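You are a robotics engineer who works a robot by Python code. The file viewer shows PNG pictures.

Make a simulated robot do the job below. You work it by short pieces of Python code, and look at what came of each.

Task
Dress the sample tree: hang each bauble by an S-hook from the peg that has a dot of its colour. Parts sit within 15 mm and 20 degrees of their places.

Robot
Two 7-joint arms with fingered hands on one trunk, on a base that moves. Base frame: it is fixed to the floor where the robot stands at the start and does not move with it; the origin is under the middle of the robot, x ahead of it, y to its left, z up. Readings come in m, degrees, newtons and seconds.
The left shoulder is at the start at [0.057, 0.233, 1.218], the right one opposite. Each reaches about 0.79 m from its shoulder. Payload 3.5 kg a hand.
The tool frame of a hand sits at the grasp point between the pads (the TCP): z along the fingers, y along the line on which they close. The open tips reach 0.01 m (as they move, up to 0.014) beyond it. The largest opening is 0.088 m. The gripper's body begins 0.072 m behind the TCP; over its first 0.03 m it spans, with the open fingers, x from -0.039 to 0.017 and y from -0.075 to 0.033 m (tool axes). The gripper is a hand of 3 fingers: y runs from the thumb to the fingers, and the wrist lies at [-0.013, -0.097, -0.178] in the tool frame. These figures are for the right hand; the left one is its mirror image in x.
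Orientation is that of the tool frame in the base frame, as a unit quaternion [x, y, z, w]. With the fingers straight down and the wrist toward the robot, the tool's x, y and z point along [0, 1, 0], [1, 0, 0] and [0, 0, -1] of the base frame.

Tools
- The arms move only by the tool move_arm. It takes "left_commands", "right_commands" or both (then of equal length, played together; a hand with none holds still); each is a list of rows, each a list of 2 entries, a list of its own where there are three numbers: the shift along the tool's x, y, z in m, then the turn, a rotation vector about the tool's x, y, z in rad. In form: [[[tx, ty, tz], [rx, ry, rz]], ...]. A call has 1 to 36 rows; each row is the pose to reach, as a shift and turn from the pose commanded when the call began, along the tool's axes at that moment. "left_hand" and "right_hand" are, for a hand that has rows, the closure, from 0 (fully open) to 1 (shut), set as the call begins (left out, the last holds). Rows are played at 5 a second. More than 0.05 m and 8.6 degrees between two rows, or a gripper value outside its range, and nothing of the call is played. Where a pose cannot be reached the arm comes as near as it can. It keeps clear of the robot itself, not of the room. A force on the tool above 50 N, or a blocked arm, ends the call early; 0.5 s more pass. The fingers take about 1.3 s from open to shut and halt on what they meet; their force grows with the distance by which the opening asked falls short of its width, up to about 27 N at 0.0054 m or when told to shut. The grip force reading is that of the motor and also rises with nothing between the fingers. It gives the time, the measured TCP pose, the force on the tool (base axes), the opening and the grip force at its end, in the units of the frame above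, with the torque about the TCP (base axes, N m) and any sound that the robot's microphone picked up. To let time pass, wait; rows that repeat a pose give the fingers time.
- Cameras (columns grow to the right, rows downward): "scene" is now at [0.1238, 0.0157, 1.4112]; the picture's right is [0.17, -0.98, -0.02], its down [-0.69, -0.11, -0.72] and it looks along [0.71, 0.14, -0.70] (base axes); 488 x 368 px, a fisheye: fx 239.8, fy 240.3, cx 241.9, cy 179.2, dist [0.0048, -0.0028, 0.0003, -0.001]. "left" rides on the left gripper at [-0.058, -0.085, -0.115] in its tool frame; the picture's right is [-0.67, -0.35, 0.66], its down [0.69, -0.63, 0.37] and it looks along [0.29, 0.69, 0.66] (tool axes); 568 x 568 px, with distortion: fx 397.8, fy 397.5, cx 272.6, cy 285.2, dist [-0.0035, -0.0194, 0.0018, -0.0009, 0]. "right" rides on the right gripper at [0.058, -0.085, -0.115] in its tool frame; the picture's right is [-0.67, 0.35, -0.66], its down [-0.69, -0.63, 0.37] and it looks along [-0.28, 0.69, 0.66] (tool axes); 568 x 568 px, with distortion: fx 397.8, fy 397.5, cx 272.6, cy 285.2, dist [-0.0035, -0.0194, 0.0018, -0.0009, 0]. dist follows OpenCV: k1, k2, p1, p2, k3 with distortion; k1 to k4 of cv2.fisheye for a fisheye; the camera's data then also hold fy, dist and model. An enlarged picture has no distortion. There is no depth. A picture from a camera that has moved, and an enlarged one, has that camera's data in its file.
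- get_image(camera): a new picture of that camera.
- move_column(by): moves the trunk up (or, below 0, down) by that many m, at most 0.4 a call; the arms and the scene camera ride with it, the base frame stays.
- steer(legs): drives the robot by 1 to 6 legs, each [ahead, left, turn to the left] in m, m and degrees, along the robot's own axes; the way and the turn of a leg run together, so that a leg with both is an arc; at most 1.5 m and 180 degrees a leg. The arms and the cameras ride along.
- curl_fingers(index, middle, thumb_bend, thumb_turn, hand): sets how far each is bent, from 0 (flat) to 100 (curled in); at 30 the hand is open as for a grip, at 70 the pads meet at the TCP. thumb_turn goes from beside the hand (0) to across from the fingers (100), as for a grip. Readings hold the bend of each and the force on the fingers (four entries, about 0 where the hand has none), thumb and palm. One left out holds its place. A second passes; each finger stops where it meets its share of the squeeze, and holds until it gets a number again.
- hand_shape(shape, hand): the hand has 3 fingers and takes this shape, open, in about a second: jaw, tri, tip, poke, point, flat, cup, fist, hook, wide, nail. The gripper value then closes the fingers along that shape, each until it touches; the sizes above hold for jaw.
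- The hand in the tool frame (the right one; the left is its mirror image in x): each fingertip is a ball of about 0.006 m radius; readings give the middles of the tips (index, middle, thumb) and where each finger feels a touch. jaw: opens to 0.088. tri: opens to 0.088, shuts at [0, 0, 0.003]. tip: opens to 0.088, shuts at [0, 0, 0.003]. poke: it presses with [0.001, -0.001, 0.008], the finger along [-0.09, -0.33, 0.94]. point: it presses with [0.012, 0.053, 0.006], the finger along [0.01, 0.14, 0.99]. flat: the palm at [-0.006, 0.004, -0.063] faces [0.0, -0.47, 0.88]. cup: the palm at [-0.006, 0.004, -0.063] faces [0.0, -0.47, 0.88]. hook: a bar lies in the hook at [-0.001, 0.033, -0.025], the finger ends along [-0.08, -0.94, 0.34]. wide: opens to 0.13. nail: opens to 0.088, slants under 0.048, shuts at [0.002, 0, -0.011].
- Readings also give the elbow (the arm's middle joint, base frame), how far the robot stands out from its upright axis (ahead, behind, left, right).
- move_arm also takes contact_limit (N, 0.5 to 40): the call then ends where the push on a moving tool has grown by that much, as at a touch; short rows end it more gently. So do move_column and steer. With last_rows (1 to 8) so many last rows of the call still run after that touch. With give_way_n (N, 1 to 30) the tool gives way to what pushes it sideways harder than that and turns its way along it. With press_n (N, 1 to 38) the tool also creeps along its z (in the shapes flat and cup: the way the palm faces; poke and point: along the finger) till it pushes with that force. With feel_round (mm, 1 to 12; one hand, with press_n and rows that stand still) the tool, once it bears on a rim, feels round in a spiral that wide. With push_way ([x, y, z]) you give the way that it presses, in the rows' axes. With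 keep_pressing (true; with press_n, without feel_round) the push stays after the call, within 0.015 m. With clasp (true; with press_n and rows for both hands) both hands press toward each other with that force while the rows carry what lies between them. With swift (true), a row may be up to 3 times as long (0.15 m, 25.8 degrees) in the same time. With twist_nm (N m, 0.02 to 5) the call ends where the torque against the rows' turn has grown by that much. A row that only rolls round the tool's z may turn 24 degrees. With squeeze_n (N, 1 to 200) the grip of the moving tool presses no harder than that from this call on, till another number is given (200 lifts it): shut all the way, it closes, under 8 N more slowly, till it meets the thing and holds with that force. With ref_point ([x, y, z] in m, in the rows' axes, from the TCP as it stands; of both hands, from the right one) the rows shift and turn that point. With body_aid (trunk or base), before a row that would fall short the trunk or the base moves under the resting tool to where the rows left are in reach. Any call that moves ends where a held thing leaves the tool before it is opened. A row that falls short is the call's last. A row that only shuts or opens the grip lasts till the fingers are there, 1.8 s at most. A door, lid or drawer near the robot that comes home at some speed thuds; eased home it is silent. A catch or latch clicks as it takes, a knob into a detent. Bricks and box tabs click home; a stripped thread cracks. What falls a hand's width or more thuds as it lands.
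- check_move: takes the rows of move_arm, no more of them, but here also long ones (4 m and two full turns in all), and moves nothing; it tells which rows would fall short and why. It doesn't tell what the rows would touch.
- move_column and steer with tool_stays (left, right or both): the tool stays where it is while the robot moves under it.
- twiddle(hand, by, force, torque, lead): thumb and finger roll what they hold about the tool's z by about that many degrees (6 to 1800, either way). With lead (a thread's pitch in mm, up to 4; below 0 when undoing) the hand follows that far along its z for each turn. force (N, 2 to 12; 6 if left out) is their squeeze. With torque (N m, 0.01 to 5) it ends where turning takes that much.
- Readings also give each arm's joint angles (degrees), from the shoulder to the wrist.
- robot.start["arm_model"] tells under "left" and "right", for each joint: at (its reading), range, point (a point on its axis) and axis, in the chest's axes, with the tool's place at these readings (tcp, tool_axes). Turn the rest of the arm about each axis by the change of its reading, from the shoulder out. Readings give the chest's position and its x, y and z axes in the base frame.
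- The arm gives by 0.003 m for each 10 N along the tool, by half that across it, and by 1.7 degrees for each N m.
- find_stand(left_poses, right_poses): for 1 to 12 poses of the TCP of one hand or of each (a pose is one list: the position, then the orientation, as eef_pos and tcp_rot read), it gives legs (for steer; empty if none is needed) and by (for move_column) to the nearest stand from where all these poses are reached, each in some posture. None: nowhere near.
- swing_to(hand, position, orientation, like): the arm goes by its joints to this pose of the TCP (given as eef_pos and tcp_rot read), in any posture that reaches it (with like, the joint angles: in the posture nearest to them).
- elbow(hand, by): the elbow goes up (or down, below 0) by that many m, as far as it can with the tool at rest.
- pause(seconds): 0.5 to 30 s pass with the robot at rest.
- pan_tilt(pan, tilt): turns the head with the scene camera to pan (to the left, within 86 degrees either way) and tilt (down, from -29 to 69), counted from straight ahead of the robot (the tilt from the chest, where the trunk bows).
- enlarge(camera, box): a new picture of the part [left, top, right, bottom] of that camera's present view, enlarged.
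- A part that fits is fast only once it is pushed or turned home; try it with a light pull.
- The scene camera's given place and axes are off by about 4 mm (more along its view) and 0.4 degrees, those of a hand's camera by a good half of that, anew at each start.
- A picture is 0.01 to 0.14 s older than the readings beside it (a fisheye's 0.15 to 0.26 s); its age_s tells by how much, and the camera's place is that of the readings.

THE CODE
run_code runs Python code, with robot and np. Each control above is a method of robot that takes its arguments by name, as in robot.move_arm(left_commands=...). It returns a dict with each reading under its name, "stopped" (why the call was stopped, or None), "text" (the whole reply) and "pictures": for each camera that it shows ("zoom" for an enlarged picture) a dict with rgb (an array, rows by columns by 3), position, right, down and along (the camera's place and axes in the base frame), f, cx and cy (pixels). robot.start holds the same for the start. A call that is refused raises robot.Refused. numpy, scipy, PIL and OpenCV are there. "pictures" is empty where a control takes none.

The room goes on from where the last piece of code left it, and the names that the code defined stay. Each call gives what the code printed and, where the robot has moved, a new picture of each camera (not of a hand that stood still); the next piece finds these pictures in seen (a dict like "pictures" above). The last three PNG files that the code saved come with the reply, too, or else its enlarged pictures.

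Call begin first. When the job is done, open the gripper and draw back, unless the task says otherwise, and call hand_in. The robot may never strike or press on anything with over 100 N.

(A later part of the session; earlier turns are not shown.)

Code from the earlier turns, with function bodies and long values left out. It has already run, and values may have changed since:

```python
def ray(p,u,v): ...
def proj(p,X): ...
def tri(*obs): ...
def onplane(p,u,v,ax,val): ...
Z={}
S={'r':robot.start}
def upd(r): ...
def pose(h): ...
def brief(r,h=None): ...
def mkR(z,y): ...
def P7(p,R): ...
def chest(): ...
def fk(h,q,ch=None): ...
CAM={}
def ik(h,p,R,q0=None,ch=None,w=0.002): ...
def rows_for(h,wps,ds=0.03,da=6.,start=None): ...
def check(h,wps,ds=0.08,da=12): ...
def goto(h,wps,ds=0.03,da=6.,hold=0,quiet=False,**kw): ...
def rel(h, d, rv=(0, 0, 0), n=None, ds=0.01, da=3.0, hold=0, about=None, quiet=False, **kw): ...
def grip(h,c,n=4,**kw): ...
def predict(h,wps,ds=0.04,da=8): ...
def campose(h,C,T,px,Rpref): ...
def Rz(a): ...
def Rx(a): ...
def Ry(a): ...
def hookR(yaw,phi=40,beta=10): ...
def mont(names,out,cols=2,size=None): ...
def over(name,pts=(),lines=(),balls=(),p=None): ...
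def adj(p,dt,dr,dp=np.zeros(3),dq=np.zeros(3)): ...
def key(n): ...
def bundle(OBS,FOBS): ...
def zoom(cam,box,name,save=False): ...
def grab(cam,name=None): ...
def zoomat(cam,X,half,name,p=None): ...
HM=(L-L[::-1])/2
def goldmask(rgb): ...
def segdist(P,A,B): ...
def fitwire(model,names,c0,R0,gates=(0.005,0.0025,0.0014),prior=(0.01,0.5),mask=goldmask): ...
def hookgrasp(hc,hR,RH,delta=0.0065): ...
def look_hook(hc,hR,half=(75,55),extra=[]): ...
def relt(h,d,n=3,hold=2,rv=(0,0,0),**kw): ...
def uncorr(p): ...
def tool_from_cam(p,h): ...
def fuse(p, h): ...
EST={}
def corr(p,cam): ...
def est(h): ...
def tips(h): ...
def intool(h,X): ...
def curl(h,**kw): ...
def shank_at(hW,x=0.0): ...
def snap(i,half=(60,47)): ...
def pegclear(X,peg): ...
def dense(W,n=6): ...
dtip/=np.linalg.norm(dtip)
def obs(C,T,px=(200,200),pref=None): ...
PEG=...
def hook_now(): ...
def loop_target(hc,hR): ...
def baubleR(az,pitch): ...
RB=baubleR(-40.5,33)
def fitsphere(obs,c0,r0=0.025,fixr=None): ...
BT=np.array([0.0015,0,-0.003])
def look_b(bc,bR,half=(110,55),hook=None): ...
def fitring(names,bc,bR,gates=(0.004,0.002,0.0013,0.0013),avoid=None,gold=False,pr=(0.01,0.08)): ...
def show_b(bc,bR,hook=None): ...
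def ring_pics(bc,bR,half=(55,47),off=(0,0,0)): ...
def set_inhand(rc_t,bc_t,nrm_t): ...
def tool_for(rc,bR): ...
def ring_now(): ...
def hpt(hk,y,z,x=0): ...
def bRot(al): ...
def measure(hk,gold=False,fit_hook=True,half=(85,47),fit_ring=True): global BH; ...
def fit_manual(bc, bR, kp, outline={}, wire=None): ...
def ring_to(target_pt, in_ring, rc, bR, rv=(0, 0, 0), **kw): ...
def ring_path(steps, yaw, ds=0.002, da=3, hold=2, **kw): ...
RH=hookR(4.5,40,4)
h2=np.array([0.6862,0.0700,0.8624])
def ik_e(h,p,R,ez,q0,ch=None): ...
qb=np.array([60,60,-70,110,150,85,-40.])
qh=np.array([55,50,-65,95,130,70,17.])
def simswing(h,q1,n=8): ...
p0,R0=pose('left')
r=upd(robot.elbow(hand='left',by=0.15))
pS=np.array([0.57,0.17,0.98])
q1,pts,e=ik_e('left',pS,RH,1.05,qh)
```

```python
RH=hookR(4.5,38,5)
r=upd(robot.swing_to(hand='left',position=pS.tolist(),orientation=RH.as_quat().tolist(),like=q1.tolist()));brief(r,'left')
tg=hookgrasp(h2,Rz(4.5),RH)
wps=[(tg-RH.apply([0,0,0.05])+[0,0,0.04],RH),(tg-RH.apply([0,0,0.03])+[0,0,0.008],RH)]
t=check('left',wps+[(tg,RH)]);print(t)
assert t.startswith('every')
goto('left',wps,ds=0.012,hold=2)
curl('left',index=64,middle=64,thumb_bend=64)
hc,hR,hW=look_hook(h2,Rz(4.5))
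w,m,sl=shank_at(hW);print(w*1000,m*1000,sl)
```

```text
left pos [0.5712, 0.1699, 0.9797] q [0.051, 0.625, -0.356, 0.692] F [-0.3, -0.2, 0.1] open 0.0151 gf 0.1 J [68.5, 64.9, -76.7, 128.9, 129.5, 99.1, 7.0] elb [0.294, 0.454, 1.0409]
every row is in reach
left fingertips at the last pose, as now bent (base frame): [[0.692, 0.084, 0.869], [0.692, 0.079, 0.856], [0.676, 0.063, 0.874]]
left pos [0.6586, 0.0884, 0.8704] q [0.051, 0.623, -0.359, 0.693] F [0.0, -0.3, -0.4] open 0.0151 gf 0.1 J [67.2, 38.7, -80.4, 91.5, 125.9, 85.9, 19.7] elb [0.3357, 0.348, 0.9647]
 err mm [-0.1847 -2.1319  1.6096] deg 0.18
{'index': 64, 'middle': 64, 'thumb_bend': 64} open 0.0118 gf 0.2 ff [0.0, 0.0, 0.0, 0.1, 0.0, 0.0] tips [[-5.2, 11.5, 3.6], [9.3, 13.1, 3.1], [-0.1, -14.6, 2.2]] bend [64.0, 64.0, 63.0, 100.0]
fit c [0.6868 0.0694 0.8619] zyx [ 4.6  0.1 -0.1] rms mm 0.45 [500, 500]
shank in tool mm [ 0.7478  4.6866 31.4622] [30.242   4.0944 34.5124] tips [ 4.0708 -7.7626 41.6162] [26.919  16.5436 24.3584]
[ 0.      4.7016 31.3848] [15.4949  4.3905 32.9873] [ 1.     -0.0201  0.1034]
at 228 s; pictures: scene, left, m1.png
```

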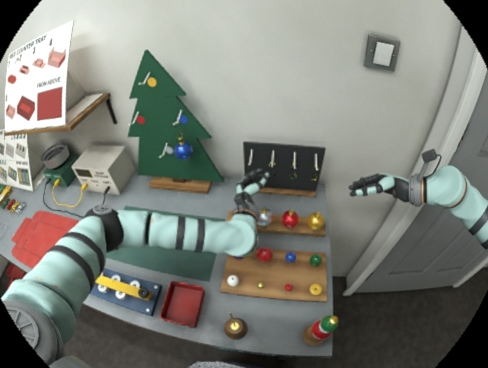

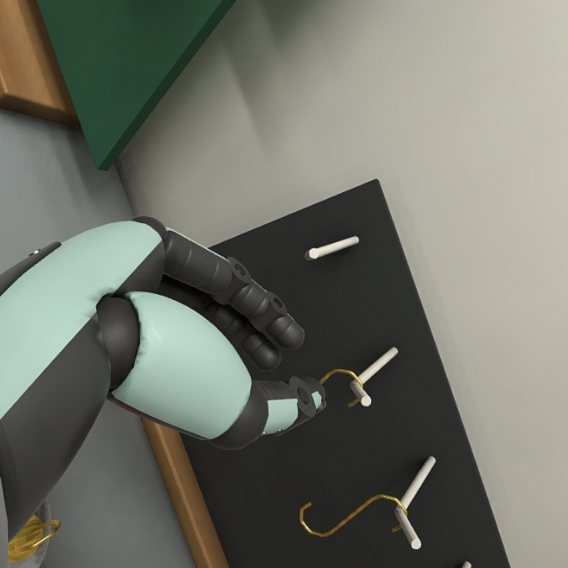

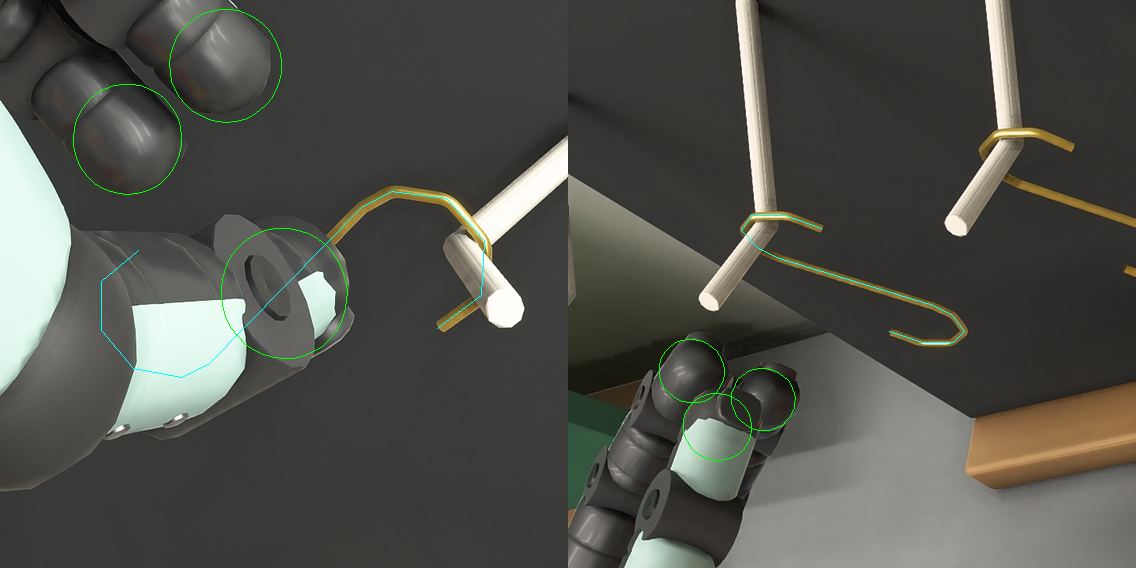

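```python
def approach_hook(hc,hR,hW,zt=0.0029):
    w,m,sl=shank_at(hW,0);d=np.array([m[0]-0.0068,w[1]+0.0008,w[2]-0.012])
    relt('left',d,n=6);prev=np.array([0.0068,-0.0008,0.012+sl[2]*d[0]])
    hc,hR,hW=look_hook(hc,hR);w,m,sl=shank_at(hW,0);now=np.array([m[0],w[1],w[2]]);e=(prev+now)/2;print('expected',prev*1000,'seen',now*1000)
    relt('left',e-[0.0068,-0.0008,zt],n=4)
    curl('left',index=67,middle=67,thumb_bend=67)
    hc,hR,hW=look_hook(hc,hR,half=(60,47));w,m,sl=shank_at(hW,0);print('seen',np.array([m[0],w[1],w[2]])*1000,sl)
    return hc,hR,hW
Z['Lref']=Z['L0'];Z['Rref']=Z['R0']
hc,hR,hW=approach_hook(hc,hR,hW)
curl('left',index=69,middle=69,thumb_bend=69);snap(1)
mont(['Lref','L1','Rref','R1'],'m2')
```

```text
left pos [0.6771, 0.0797, 0.8642] q [0.051, 0.623, -0.359, 0.693] F [0.5, 0.1, 0.0] open 0.0118 gf 0.1 J [68.0, 35.1, -79.7, 84.9, 127.3, 82.0, 21.8] elb [0.3468, 0.3317, 0.9604]
fit c [0.687  0.0703 0.8624] zyx [ 5.  -0.5  0.5] rms mm 0.47 [500, 500]
shank in tool mm [-8.8889 -0.7173 11.2876] [20.605  -0.8509 14.3954] tips [ -5.3958 -13.0881  21.4803] [17.1119 11.5199  4.2027]
expected [ 6.8    -0.8    12.8992] seen [ 5.8581 -0.7576 12.2242]
left pos [0.685, 0.0763, 0.8662] q [0.051, 0.624, -0.359, 0.692] F [0.6, 0.7, 0.0] open 0.0118 gf 0.1 J [69.4, 34.1, -80.4, 82.8, 128.6, 81.0, 22.7] elb [0.3512, 0.3227, 0.9646]
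{'index': 67, 'middle': 67, 'thumb_bend': 67} open 0.005 gf 0.0 ff [0.1, 0.0, 0.0, 0.1, 0.0, 0.1] tips [[-4.5, 9.1, 2.9], [9.0, 10.3, 3.5], [-0.4, -9.7, 2.7]] bend [67.0, 67.0, 67.0, 100.0]
fit c [0.6873 0.0707 0.8621] zyx [ 5.7 -1.   2.3] rms mm 0.48 [500, 500]
shank in tool mm [-8.8689 -0.8967  2.5982] [20.6385 -0.0587  5.4572] tips [ -4.8999 -13.0421  12.8873] [16.6695 12.0867 -4.8319]
seen [ 5.8848 -0.6448  3.4575] [1.     0.0284 0.0969]
{'index': 69, 'middle': 69, 'thumb_bend': 69} open 0.0004 gf 0.1 ff [0.0, 0.1, 0.0, 0.1, 0.0, 0.0] tips [[-5.1, 7.1, 2.8], [8.7, 7.7, 2.4], [-0.3, -8.0, 3.3]] bend [70.0, 69.0, 70.0, 100.0]
at 233 s; pictures: scene, left, m1.png, m2.png
```

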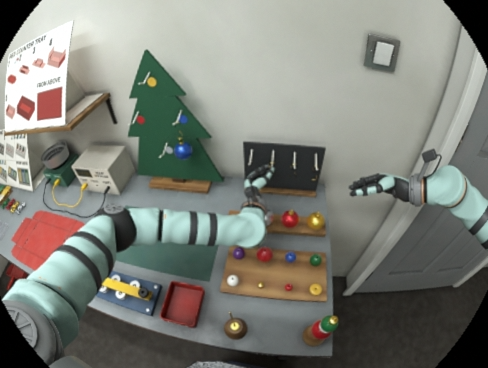

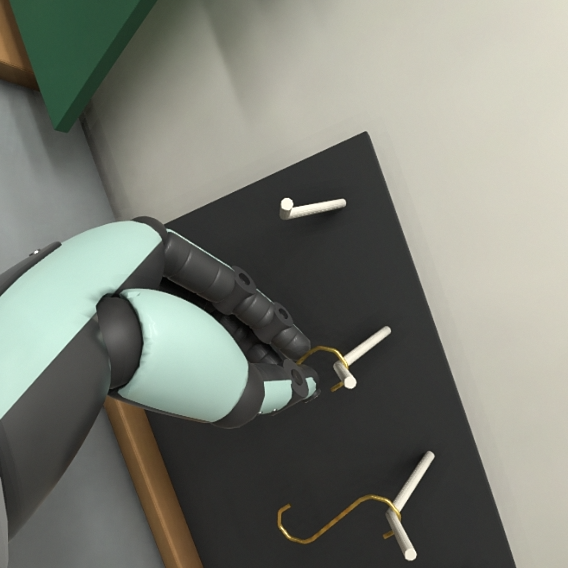

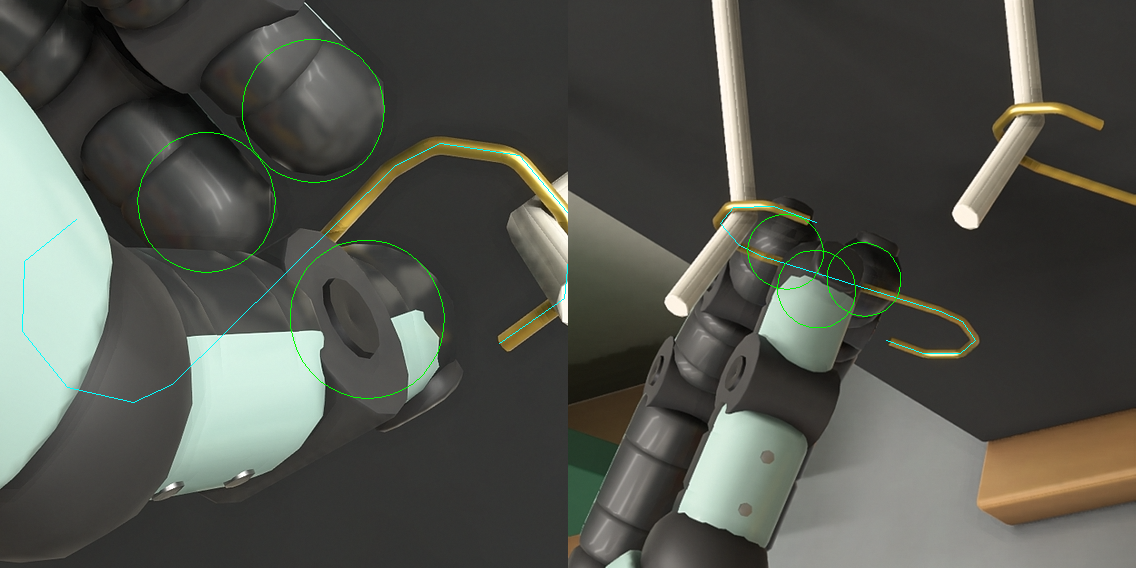

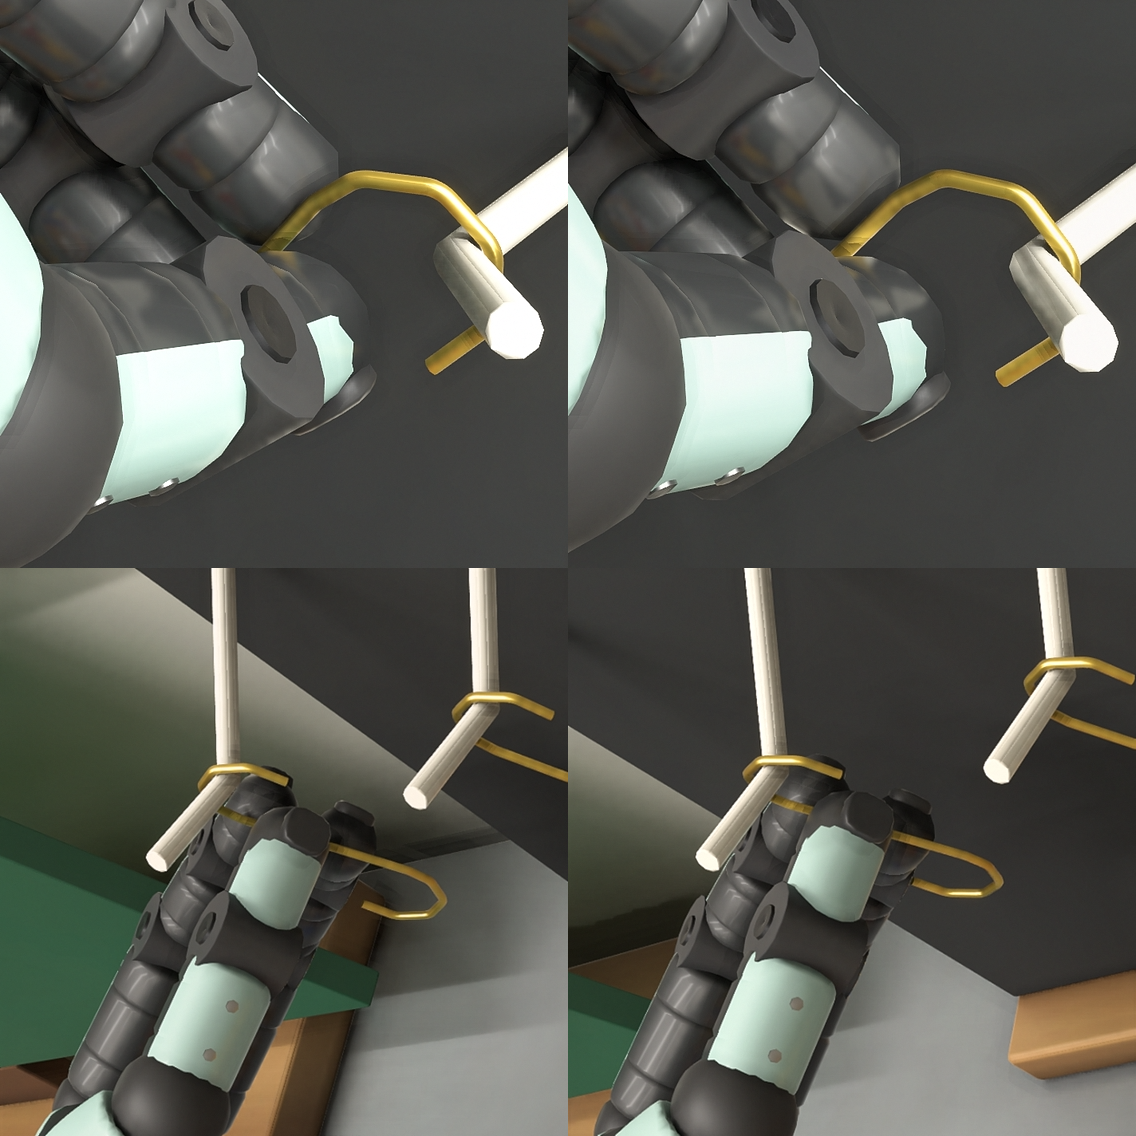

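```python
def ff(n=3):
    F=[upd(robot.pause(seconds=0.5))['left_finger forces'] for i in range(n)];F=np.mean(F,0);print('mean finger forces',F.round(2));return F
curl('left',index=70,middle=70);F=ff();snap(1)
mont(['Lref','L1','Rref','R1'],'m2')
```

```text
{'index': 70, 'middle': 70} open 0.0 gf 0.3 ff [0.1, 0.0, 0.1, 0.0, 0.1, 0.0] tips [[-5.4, 6.1, 2.5], [8.4, 5.5, 2.3], [-0.3, -8.0, 3.3]] bend [70.0, 70.0, 70.0, 100.0]
mean finger forces [0.13 0.03 0.1  0.03 0.1  0.  ]
at 235 s; pictures: scene, m2.png
```

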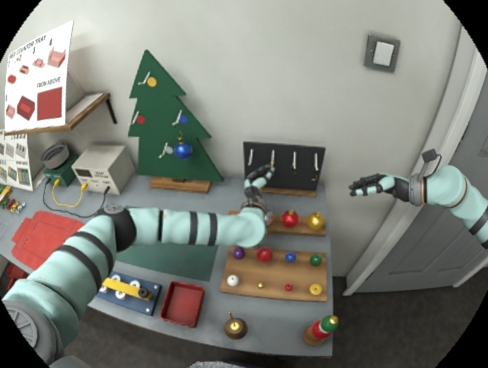

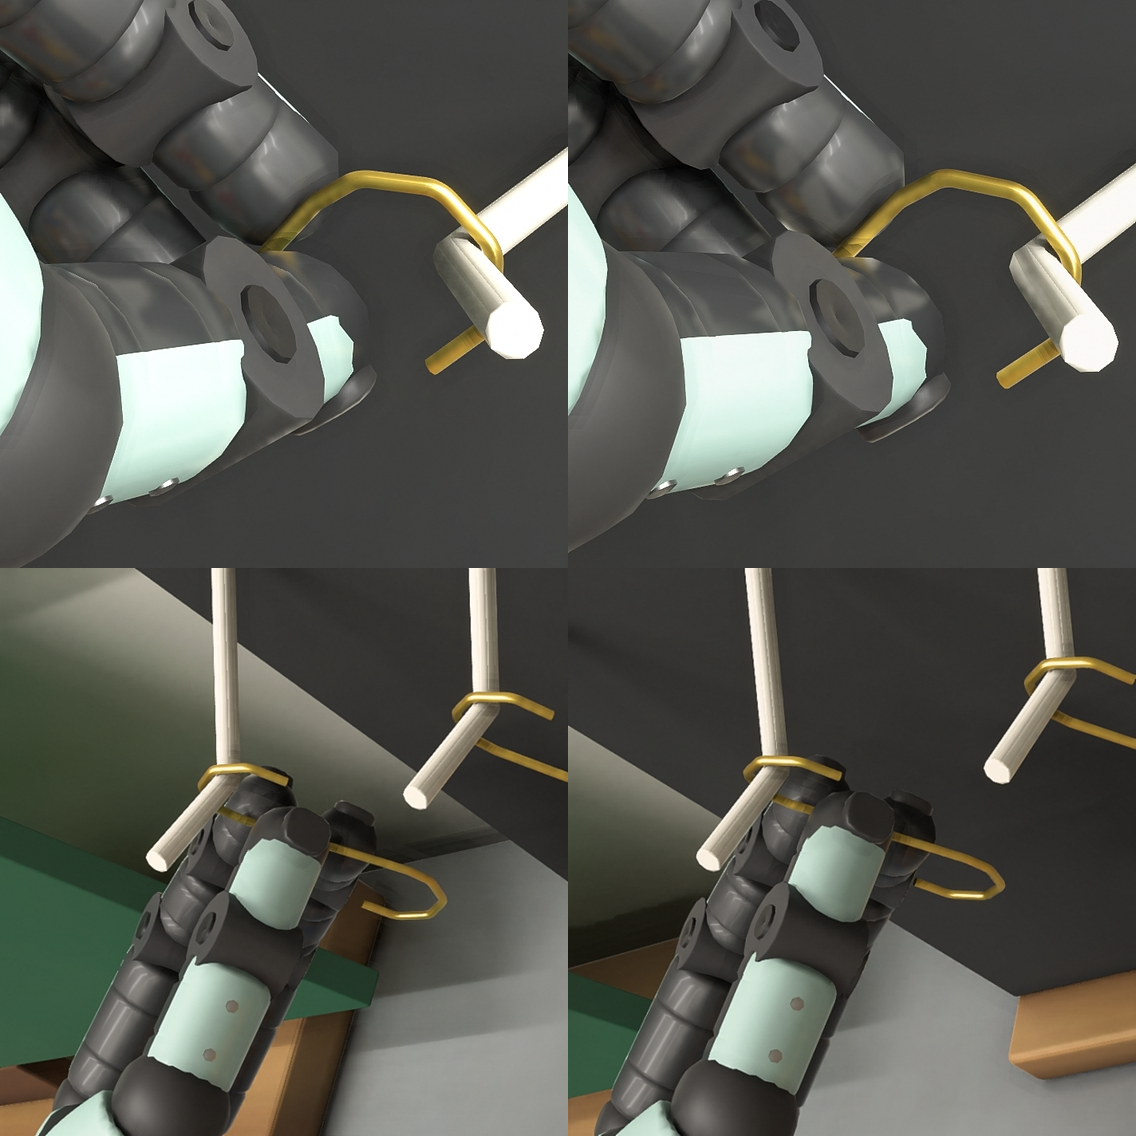

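```python
curl('left',thumb_bend=70);F=ff(4);snap(1)
mont(['Lref','L1','Rref','R1'],'m2')
```

```text
{'thumb_bend': 70} open 0.0 gf 0.3 ff [0.1, 0.1, 0.1, 0.0, 0.3, 0.0] tips [[-5.4, 6.1, 2.5], [8.4, 5.5, 2.3], [0.1, -7.2, 2.6]] bend [70.0, 70.0, 70.0, 100.0]
mean finger forces [0.22 0.15 0.02 0.02 0.28 0.05]
at 238 s; pictures: scene, m2.png
```

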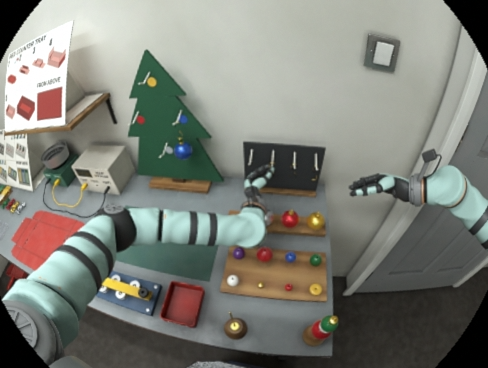

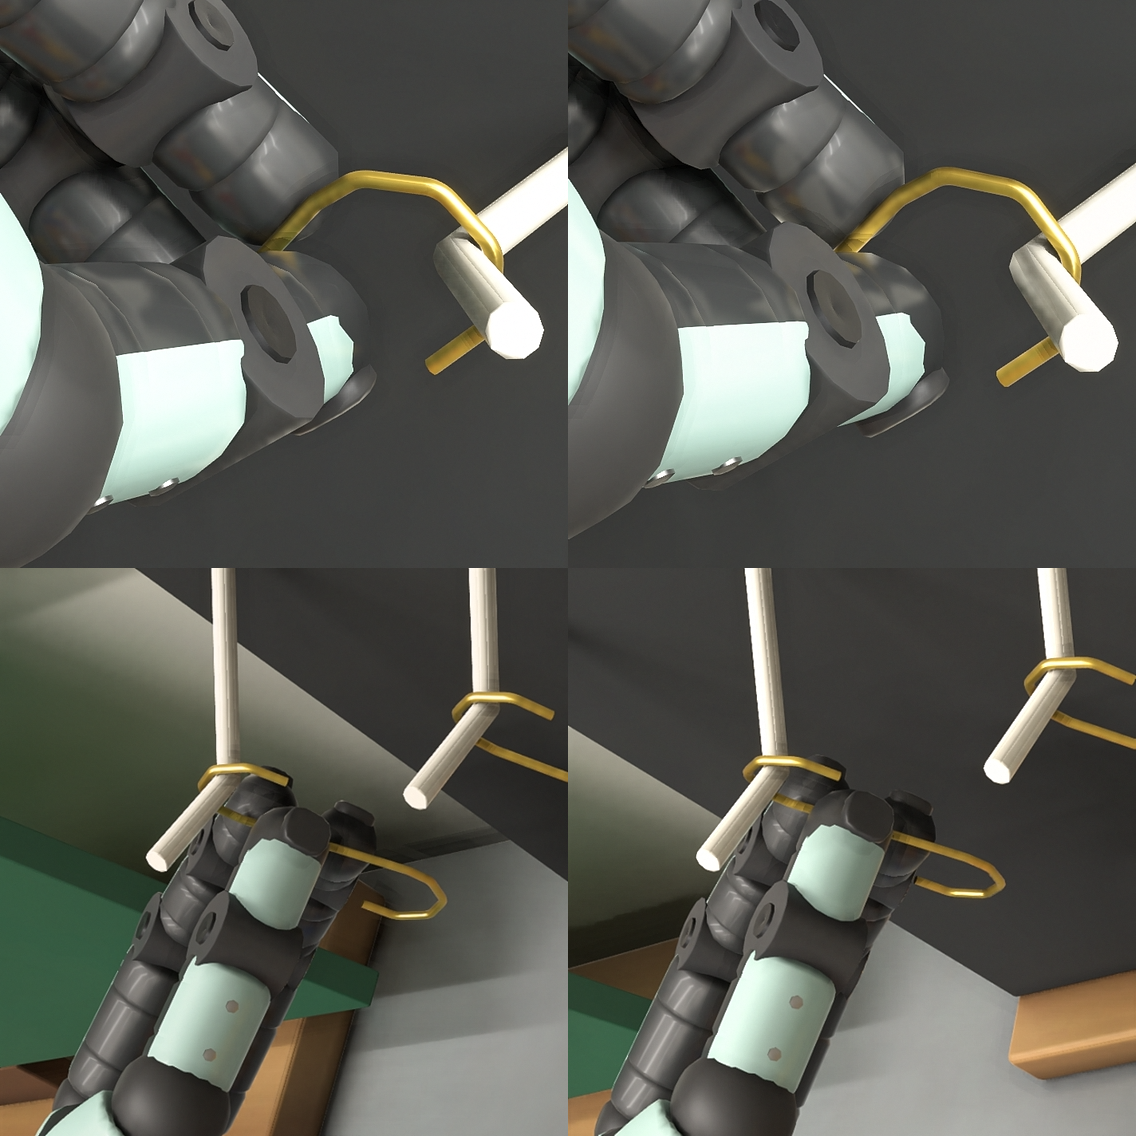

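```python
snap(0)
rel('left',[-0.001,0,0.0033],n=3,hold=2);snap(1)
r=upd(robot.pause(seconds=4));print(r['left_finger forces']);snap(2)
mont(['L0','L1','L2','R0','R1','R2'],'m1',cols=3)
```

```text
left pos [0.6851, 0.0761, 0.8689] q [0.051, 0.623, -0.359, 0.693] F [0.2, -0.4, 0.1] open 0.0 gf 0.4 J [69.5, 34.5, -80.1, 83.6, 128.8, 81.4, 22.0] elb [0.3523, 0.3246, 0.9665]
[0.2, 0.0, 0.0, 0.0, 0.3, 0.0]
at 243 s; pictures: scene, left, m1.png
```

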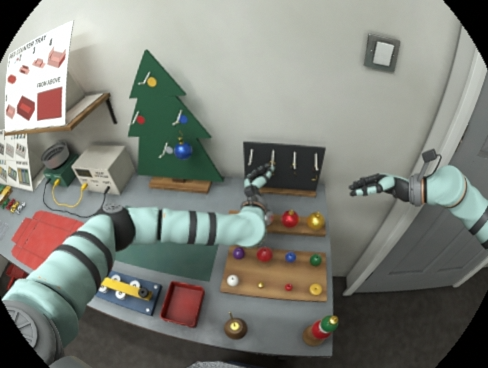

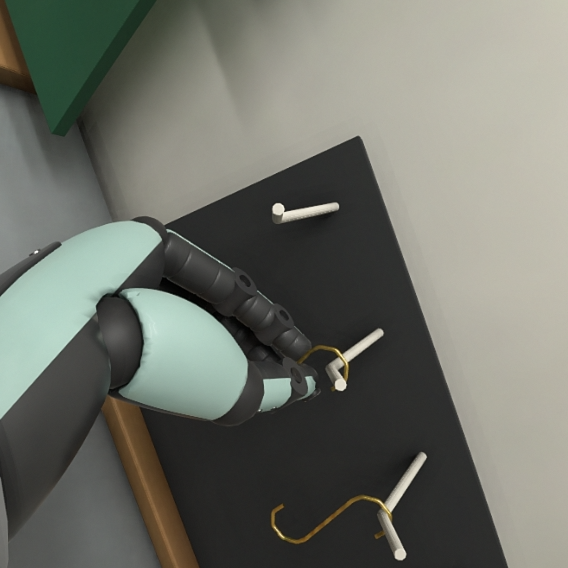

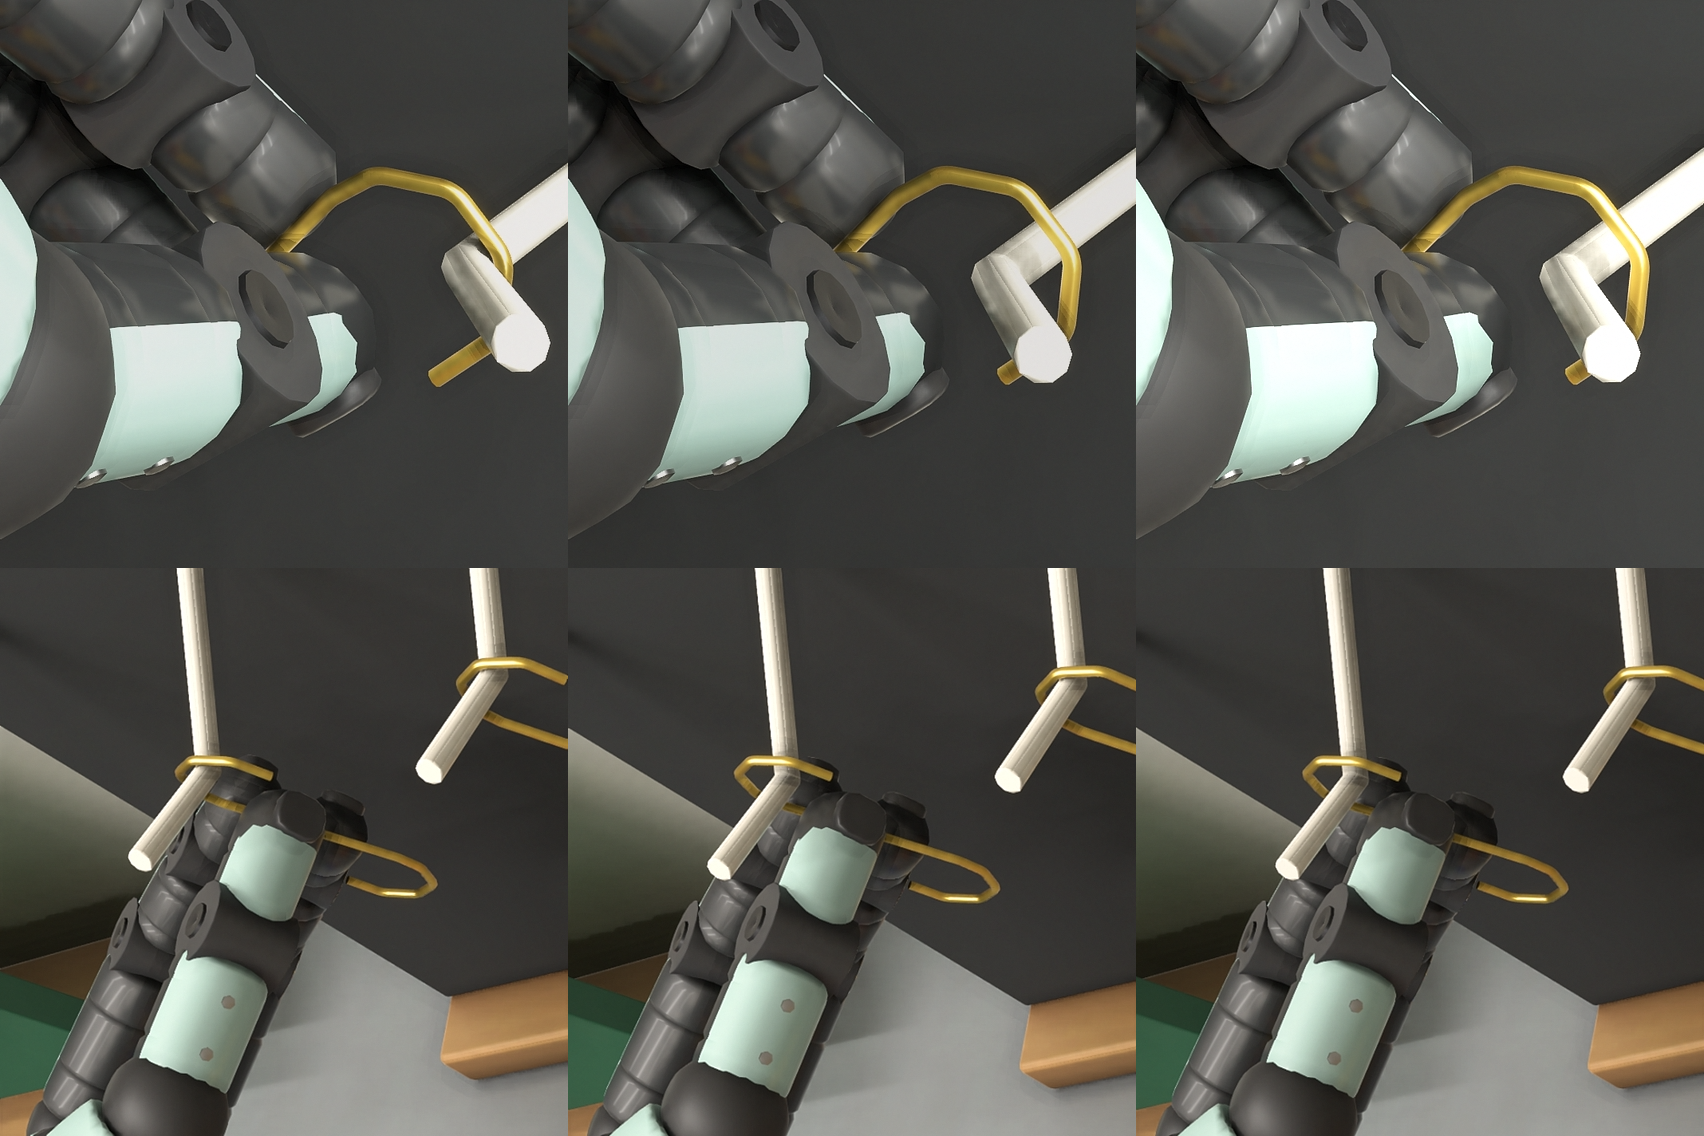

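```python
r=rel('left',dtip*0.034,n=12,hold=1);print(r['left_finger forces'])
hc,hR,hW=look_hook(hc+dtip*0.034+[-0.001,0,0.0033],hR,half=(70,47))
HT=(intool('left',hc),EST['left'][1].inv()*hR)
name='silver';K=PEG[name][1];pre=K+[0,0,-0.0195]+dtip*0.045
p0,R0=pose('left');R1=Rz(6)*R0;p1=pre-R1.apply(HT[0])
wps=[(p0+[-0.04,0.01,0.04],R0),(np.array([0.575,0.22,0.92]),R1),(p1+[-0.025,0,0.005],R1),(p1,R1)]
t=check('left',wps);print(t);predict('left',wps,ds=0.06)
```

```text
left pos [0.6525, 0.0728, 0.8829] q [0.051, 0.624, -0.36, 0.692] F [0.7, -0.1, -0.3] open 0.0 gf 0.4 J [69.2, 37.4, -80.8, 93.4, 126.7, 89.5, 16.4] elb [0.3458, 0.3414, 0.9699]
[0.1, 0.1, 0.0, 0.0, 0.3, 0.1]
fit c [0.6562 0.0686 0.8795] zyx [ 2.  -2.9  3.1] rms mm 0.45 [500, 500]
shank in tool mm [-9.4402 -0.1144  2.878 ] [20.075   1.0605  5.5314] tips [ -5.1536 -12.8853  12.2407] [15.7885 13.8314 -3.8312]
every row is in reach
left fingertips at the last pose, as now bent (base frame): [[0.605, 0.383, 0.906], [0.605, 0.377, 0.894], [0.599, 0.371, 0.907]]
[ 70.  44. -80. 108. 125.  99.   8.] e0.00 elb [0.344 0.367 0.986] wr [0.411 0.098 0.91 ]
[ 67.  51. -80. 114. 124. 100.   9.] e0.00 elb [0.326 0.402 0.993] wr [0.398 0.137 0.909]
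[ 65.  58. -80. 118. 123. 100.  12.] e0.00 elb [0.304 0.434 1.005] wr [0.385 0.176 0.908]
[ 62.  65. -81. 122. 122.  99.  16.] e0.00 elb [0.28  0.462 1.019] wr [0.373 0.214 0.907]
[ 60.  74. -82. 121. 123.  90.  26.] e0.00 elb [0.253 0.488 1.042] wr [0.373 0.267 0.903]
[ 58.  81. -82. 118. 123.  81.  36.] e0.00 elb [0.227 0.506 1.063] wr [0.373 0.319 0.9  ]
[ 56.  86. -83. 114. 121.  72.  48.] e0.00 elb [0.206 0.517 1.08 ] wr [0.373 0.372 0.896]
[ 58.  83. -83. 108. 123.  69.  49.] e0.00 elb [0.221 0.51  1.07 ] wr [0.398 0.372 0.891]
at 246 s; pictures: scene, left, m1.png
```

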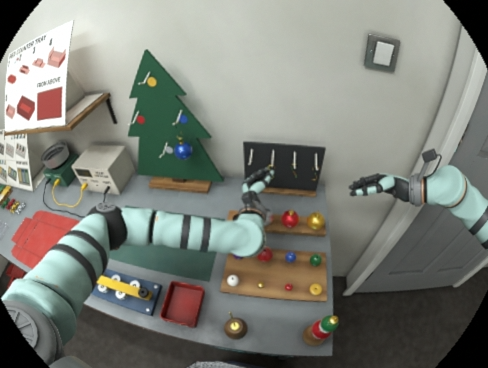

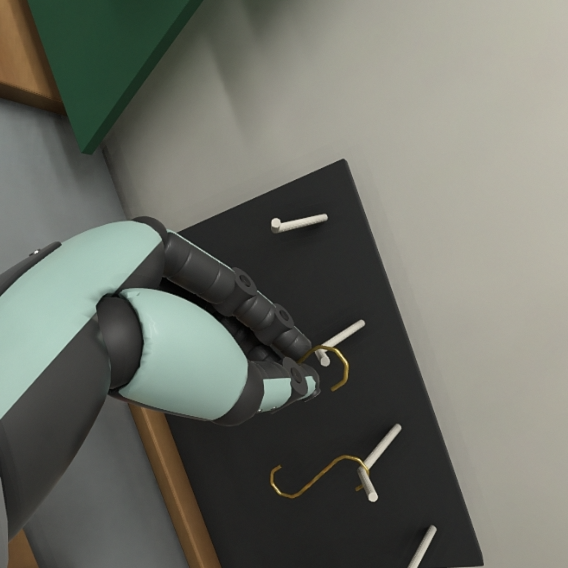

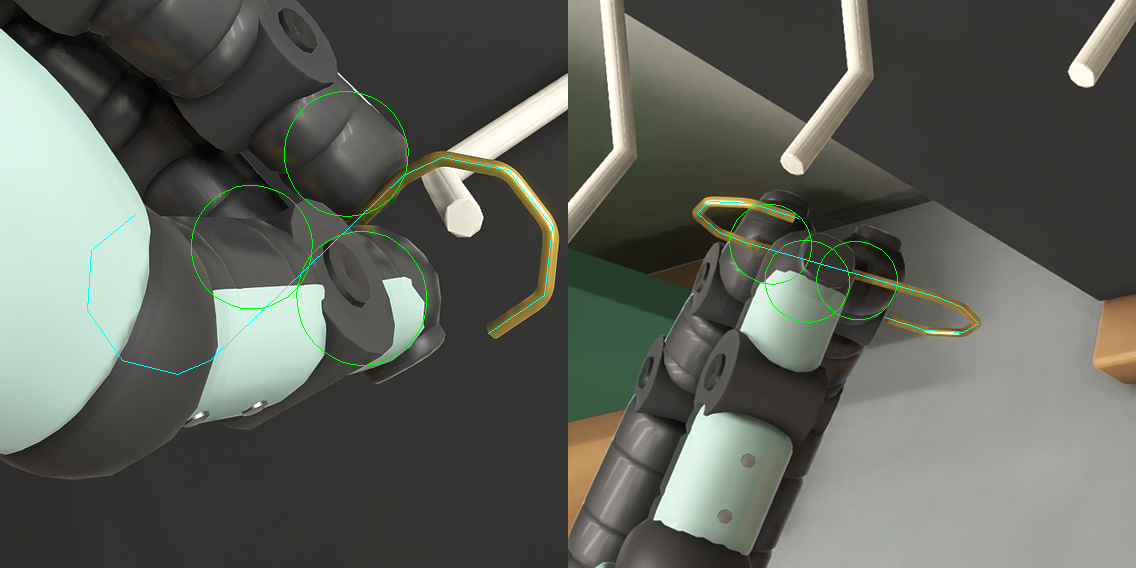

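```python
r=goto('left',wps,ds=0.014,hold=2);print(r['left_finger forces'])
obs([0.44,-0.02,1.09],[0.64,0.375,0.895],px=(200,200))
def look2(hc,hR,peg,half=(75,47)):
    hc,hR,hW=look_hook(hc,hR,half=half)
    mont([over(n,lines=[hW],pts=peg) for n in 'LR'],'m1');print('peg px',[proj(Z[n],peg).round().tolist() for n in 'LR'])
    return hc,hR,hW
hc,hR,hW=look2(*hook_now(),PEG[name])
```

```text
left pos [0.5988, 0.3776, 0.9042] q [0.02, 0.626, -0.324, 0.709] F [0.7, -0.9, 0.1] open 0.0 gf 0.2 J [57.2, 82.6, -82.1, 108.7, 122.9, 69.2, 48.5] elb [0.2181, 0.5093, 1.0696]
 err mm [-1.7809  0.3554 -0.2616] deg 0.24
[0.3, 0.1, 0.0, 0.0, 0.4, 0.1]
right pos [0.457, 0.092, 0.9858] q [-0.545, -0.538, -0.255, 0.59] F [-0.4, -0.4, 0.4] open 0.0076 gf 0.1 J [73.2, 46.9, -60.2, 115.0, -122.7, 32.2, -75.3] elb [0.348, -0.3775, 1.0191]
 err mm [-0.7436 -0.208   0.2439] deg 0.16
fit c [0.6039 0.3752 0.899 ] zyx [11.7 -4.9  7.5] rms mm 0.52 [500, 500]
shank in tool mm [-10.1474   0.0487   3.3679] [19.0982  4.1467  6.0996] tips [ -4.7749 -11.7332  13.4402] [13.7257 15.9286 -3.9728]
peg px [[[447.0, 204.0], [435.0, 191.0], [589.0, 111.0]], [[283.0, 142.0], [350.0, 82.0], [362.0, -117.0]]]
at 255 s; pictures: scene, right, left, m1.png
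```

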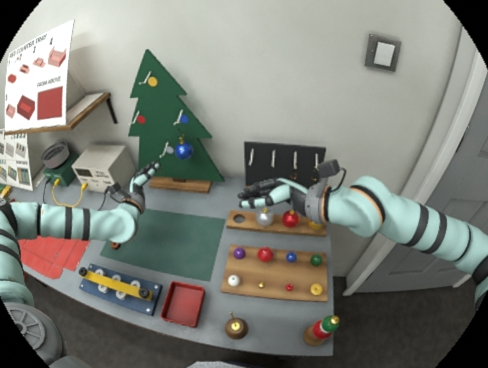

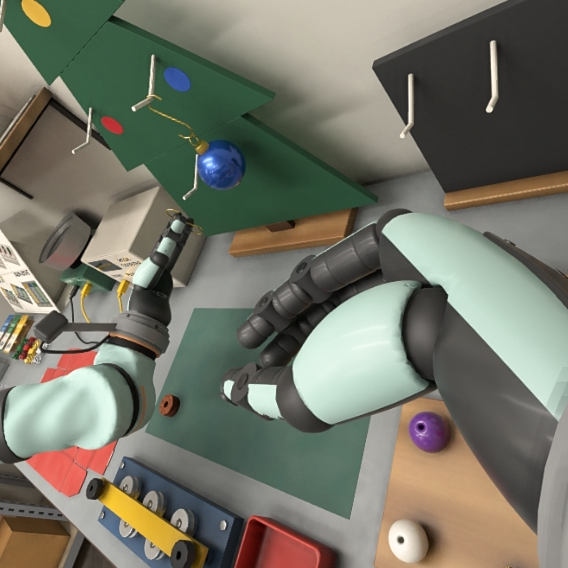

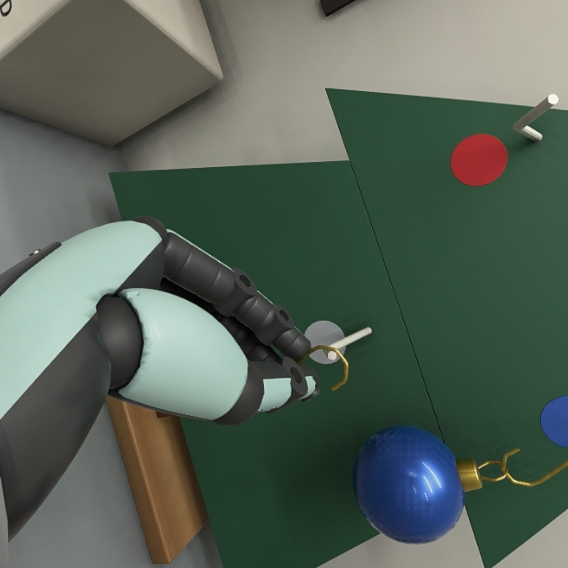

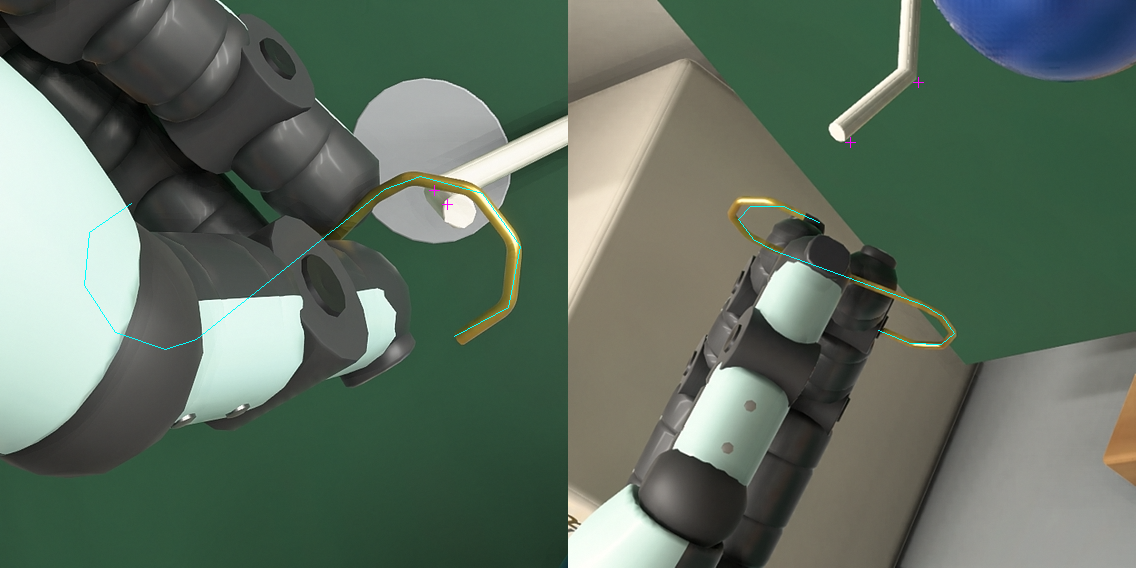

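```python
def align(n,X,uv):
    o,d=ray(Z[n],*uv);e=(X-o)-d*((X-o)@d);Z[n]=dict(Z[n]);Z[n]['position']=o+e;return e
def pin(peg,uvL,uvR,hc,hR):
    print('shift',align('L',peg[0],uvL)*1000,align('R',peg[0],uvR)*1000)
    hc,hR,hW=fitwire(HM,['L','R'],hc,hR);off=peg[0]-loop_target(hc,hR);print('off',off*1000,'perp',(off-dtip*(off@dtip))*1000);return hc,hR,off
hc,hR,off=pin(PEG[name],(459,211),(269,131),hc,hR)
r=rel('left',off+dtip*0.006,n=6,hold=2)
hc,hR,hW=look2(*hook_now(),PEG[name])
```

```text
shift [-0.2475  1.0658 -1.045 ] [-0.5883 -1.0492 -3.001 ]
fit c [0.6032 0.3744 0.8973] zyx [ 9.4 -2.   2.1] rms mm 0.43 [500, 500]
off [24.1403  2.4179 -6.0583] perp [1.1276 0.5393 2.9824]
left pos [0.6189, 0.3798, 0.8997] q [0.02, 0.626, -0.324, 0.709] F [-0.4, 0.0, -0.3] open 0.0 gf 0.0 J [58.3, 80.4, -81.5, 104.4, 124.3, 66.2, 49.6] elb [0.2224, 0.5065, 1.0626]
fit c [0.6221 0.3761 0.8961] zyx [10.3 -3.1  4.3] rms mm 0.46 [500, 500]
shank in tool mm [-9.7044 -0.1191  2.8873] [19.7415  1.9605  5.7472] tips [ -5.1681 -12.3916  12.7835] [15.2053 14.2331 -4.149 ]
peg px [[[427.0, 241.0], [415.0, 221.0], [587.0, 130.0]], [[236.0, 217.0], [304.0, 157.0], [315.0, -42.0]]]
at 257 s; pictures: scene, left, m1.png
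```

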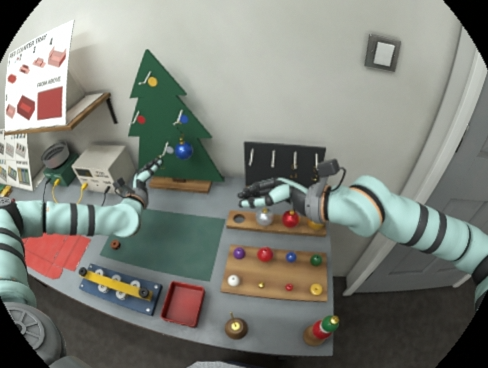

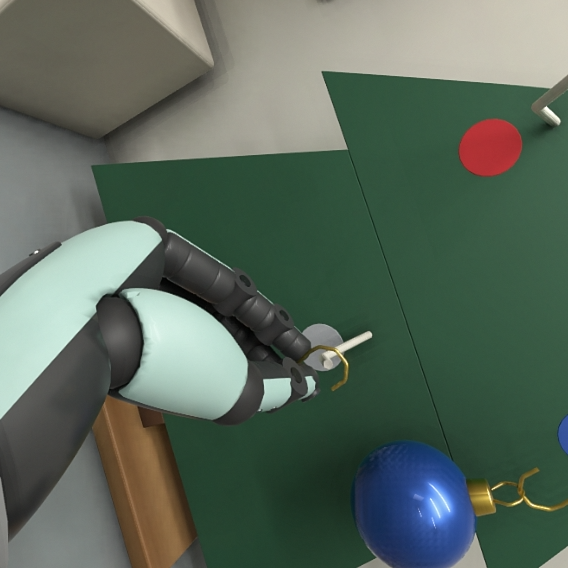

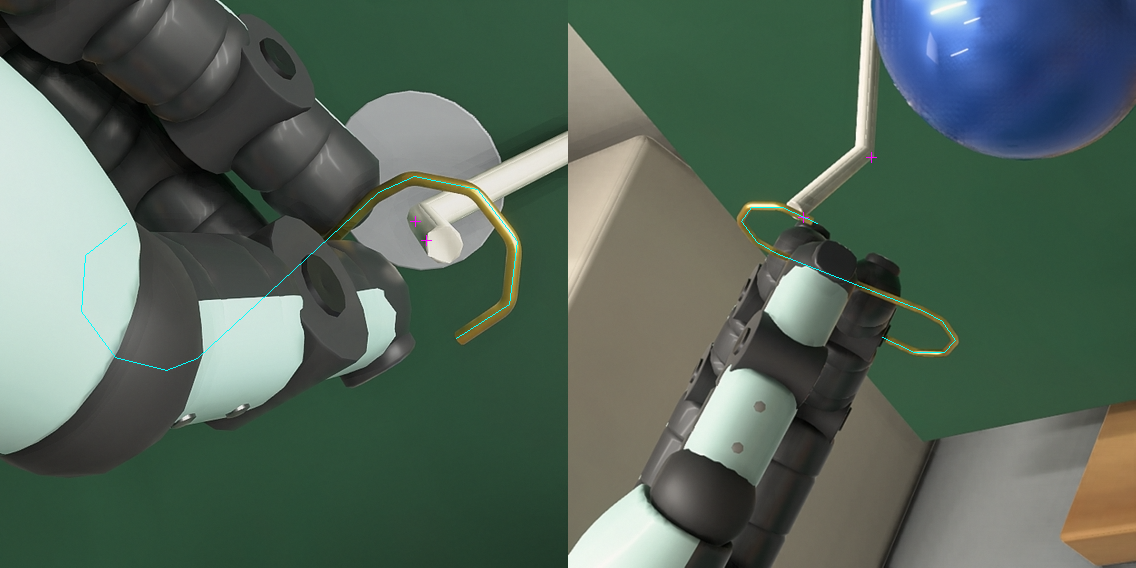

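```python
hc,hR,off=pin(PEG[name],(444,244),(228,208),hc,hR)
r=rel('left',off+(PEG[name][1]-PEG[name][0])+[0,0,-0.0004],n=10,hold=2);print(r['left_finger forces'])
hc,hR,hW=look2(*hook_now(),PEG[name])
```

```text
shift [-0.4338  0.78   -1.5541] [-0.7881 -0.5199 -2.0092]
fit c [0.6215 0.3762 0.8942] zyx [ 9.4 -2.   2.5] rms mm 0.42 [500, 500]
off [ 5.7987  0.7711 -2.9811] perp [-0.2588  0.2766 -0.6013]
left pos [0.644, 0.3807, 0.8891] q [0.02, 0.626, -0.324, 0.709] F [-0.5, -0.3, -0.2] open 0.0 gf 0.2 J [59.0, 76.1, -80.9, 97.2, 124.9, 62.5, 51.8] elb [0.2414, 0.4959, 1.0514]
[0.2, 0.1, 0.1, 0.1, 0.1, 0.0]
fit c [0.6478 0.3779 0.8852] zyx [10.4 -3.3  4.2] rms mm 0.46 [500, 500]
shank in tool mm [-9.6498 -0.1364  2.9583] [19.7885  1.9249  5.909 ] tips [ -5.1514 -12.4133  12.8664] [15.29   14.2019 -3.9991]
peg px [[[466.0, 280.0], [447.0, 252.0], [639.0, 142.0]], [[147.0, 292.0], [215.0, 232.0], [226.0, 33.0]]]
at 260 s; pictures: scene, left, m1.png
```

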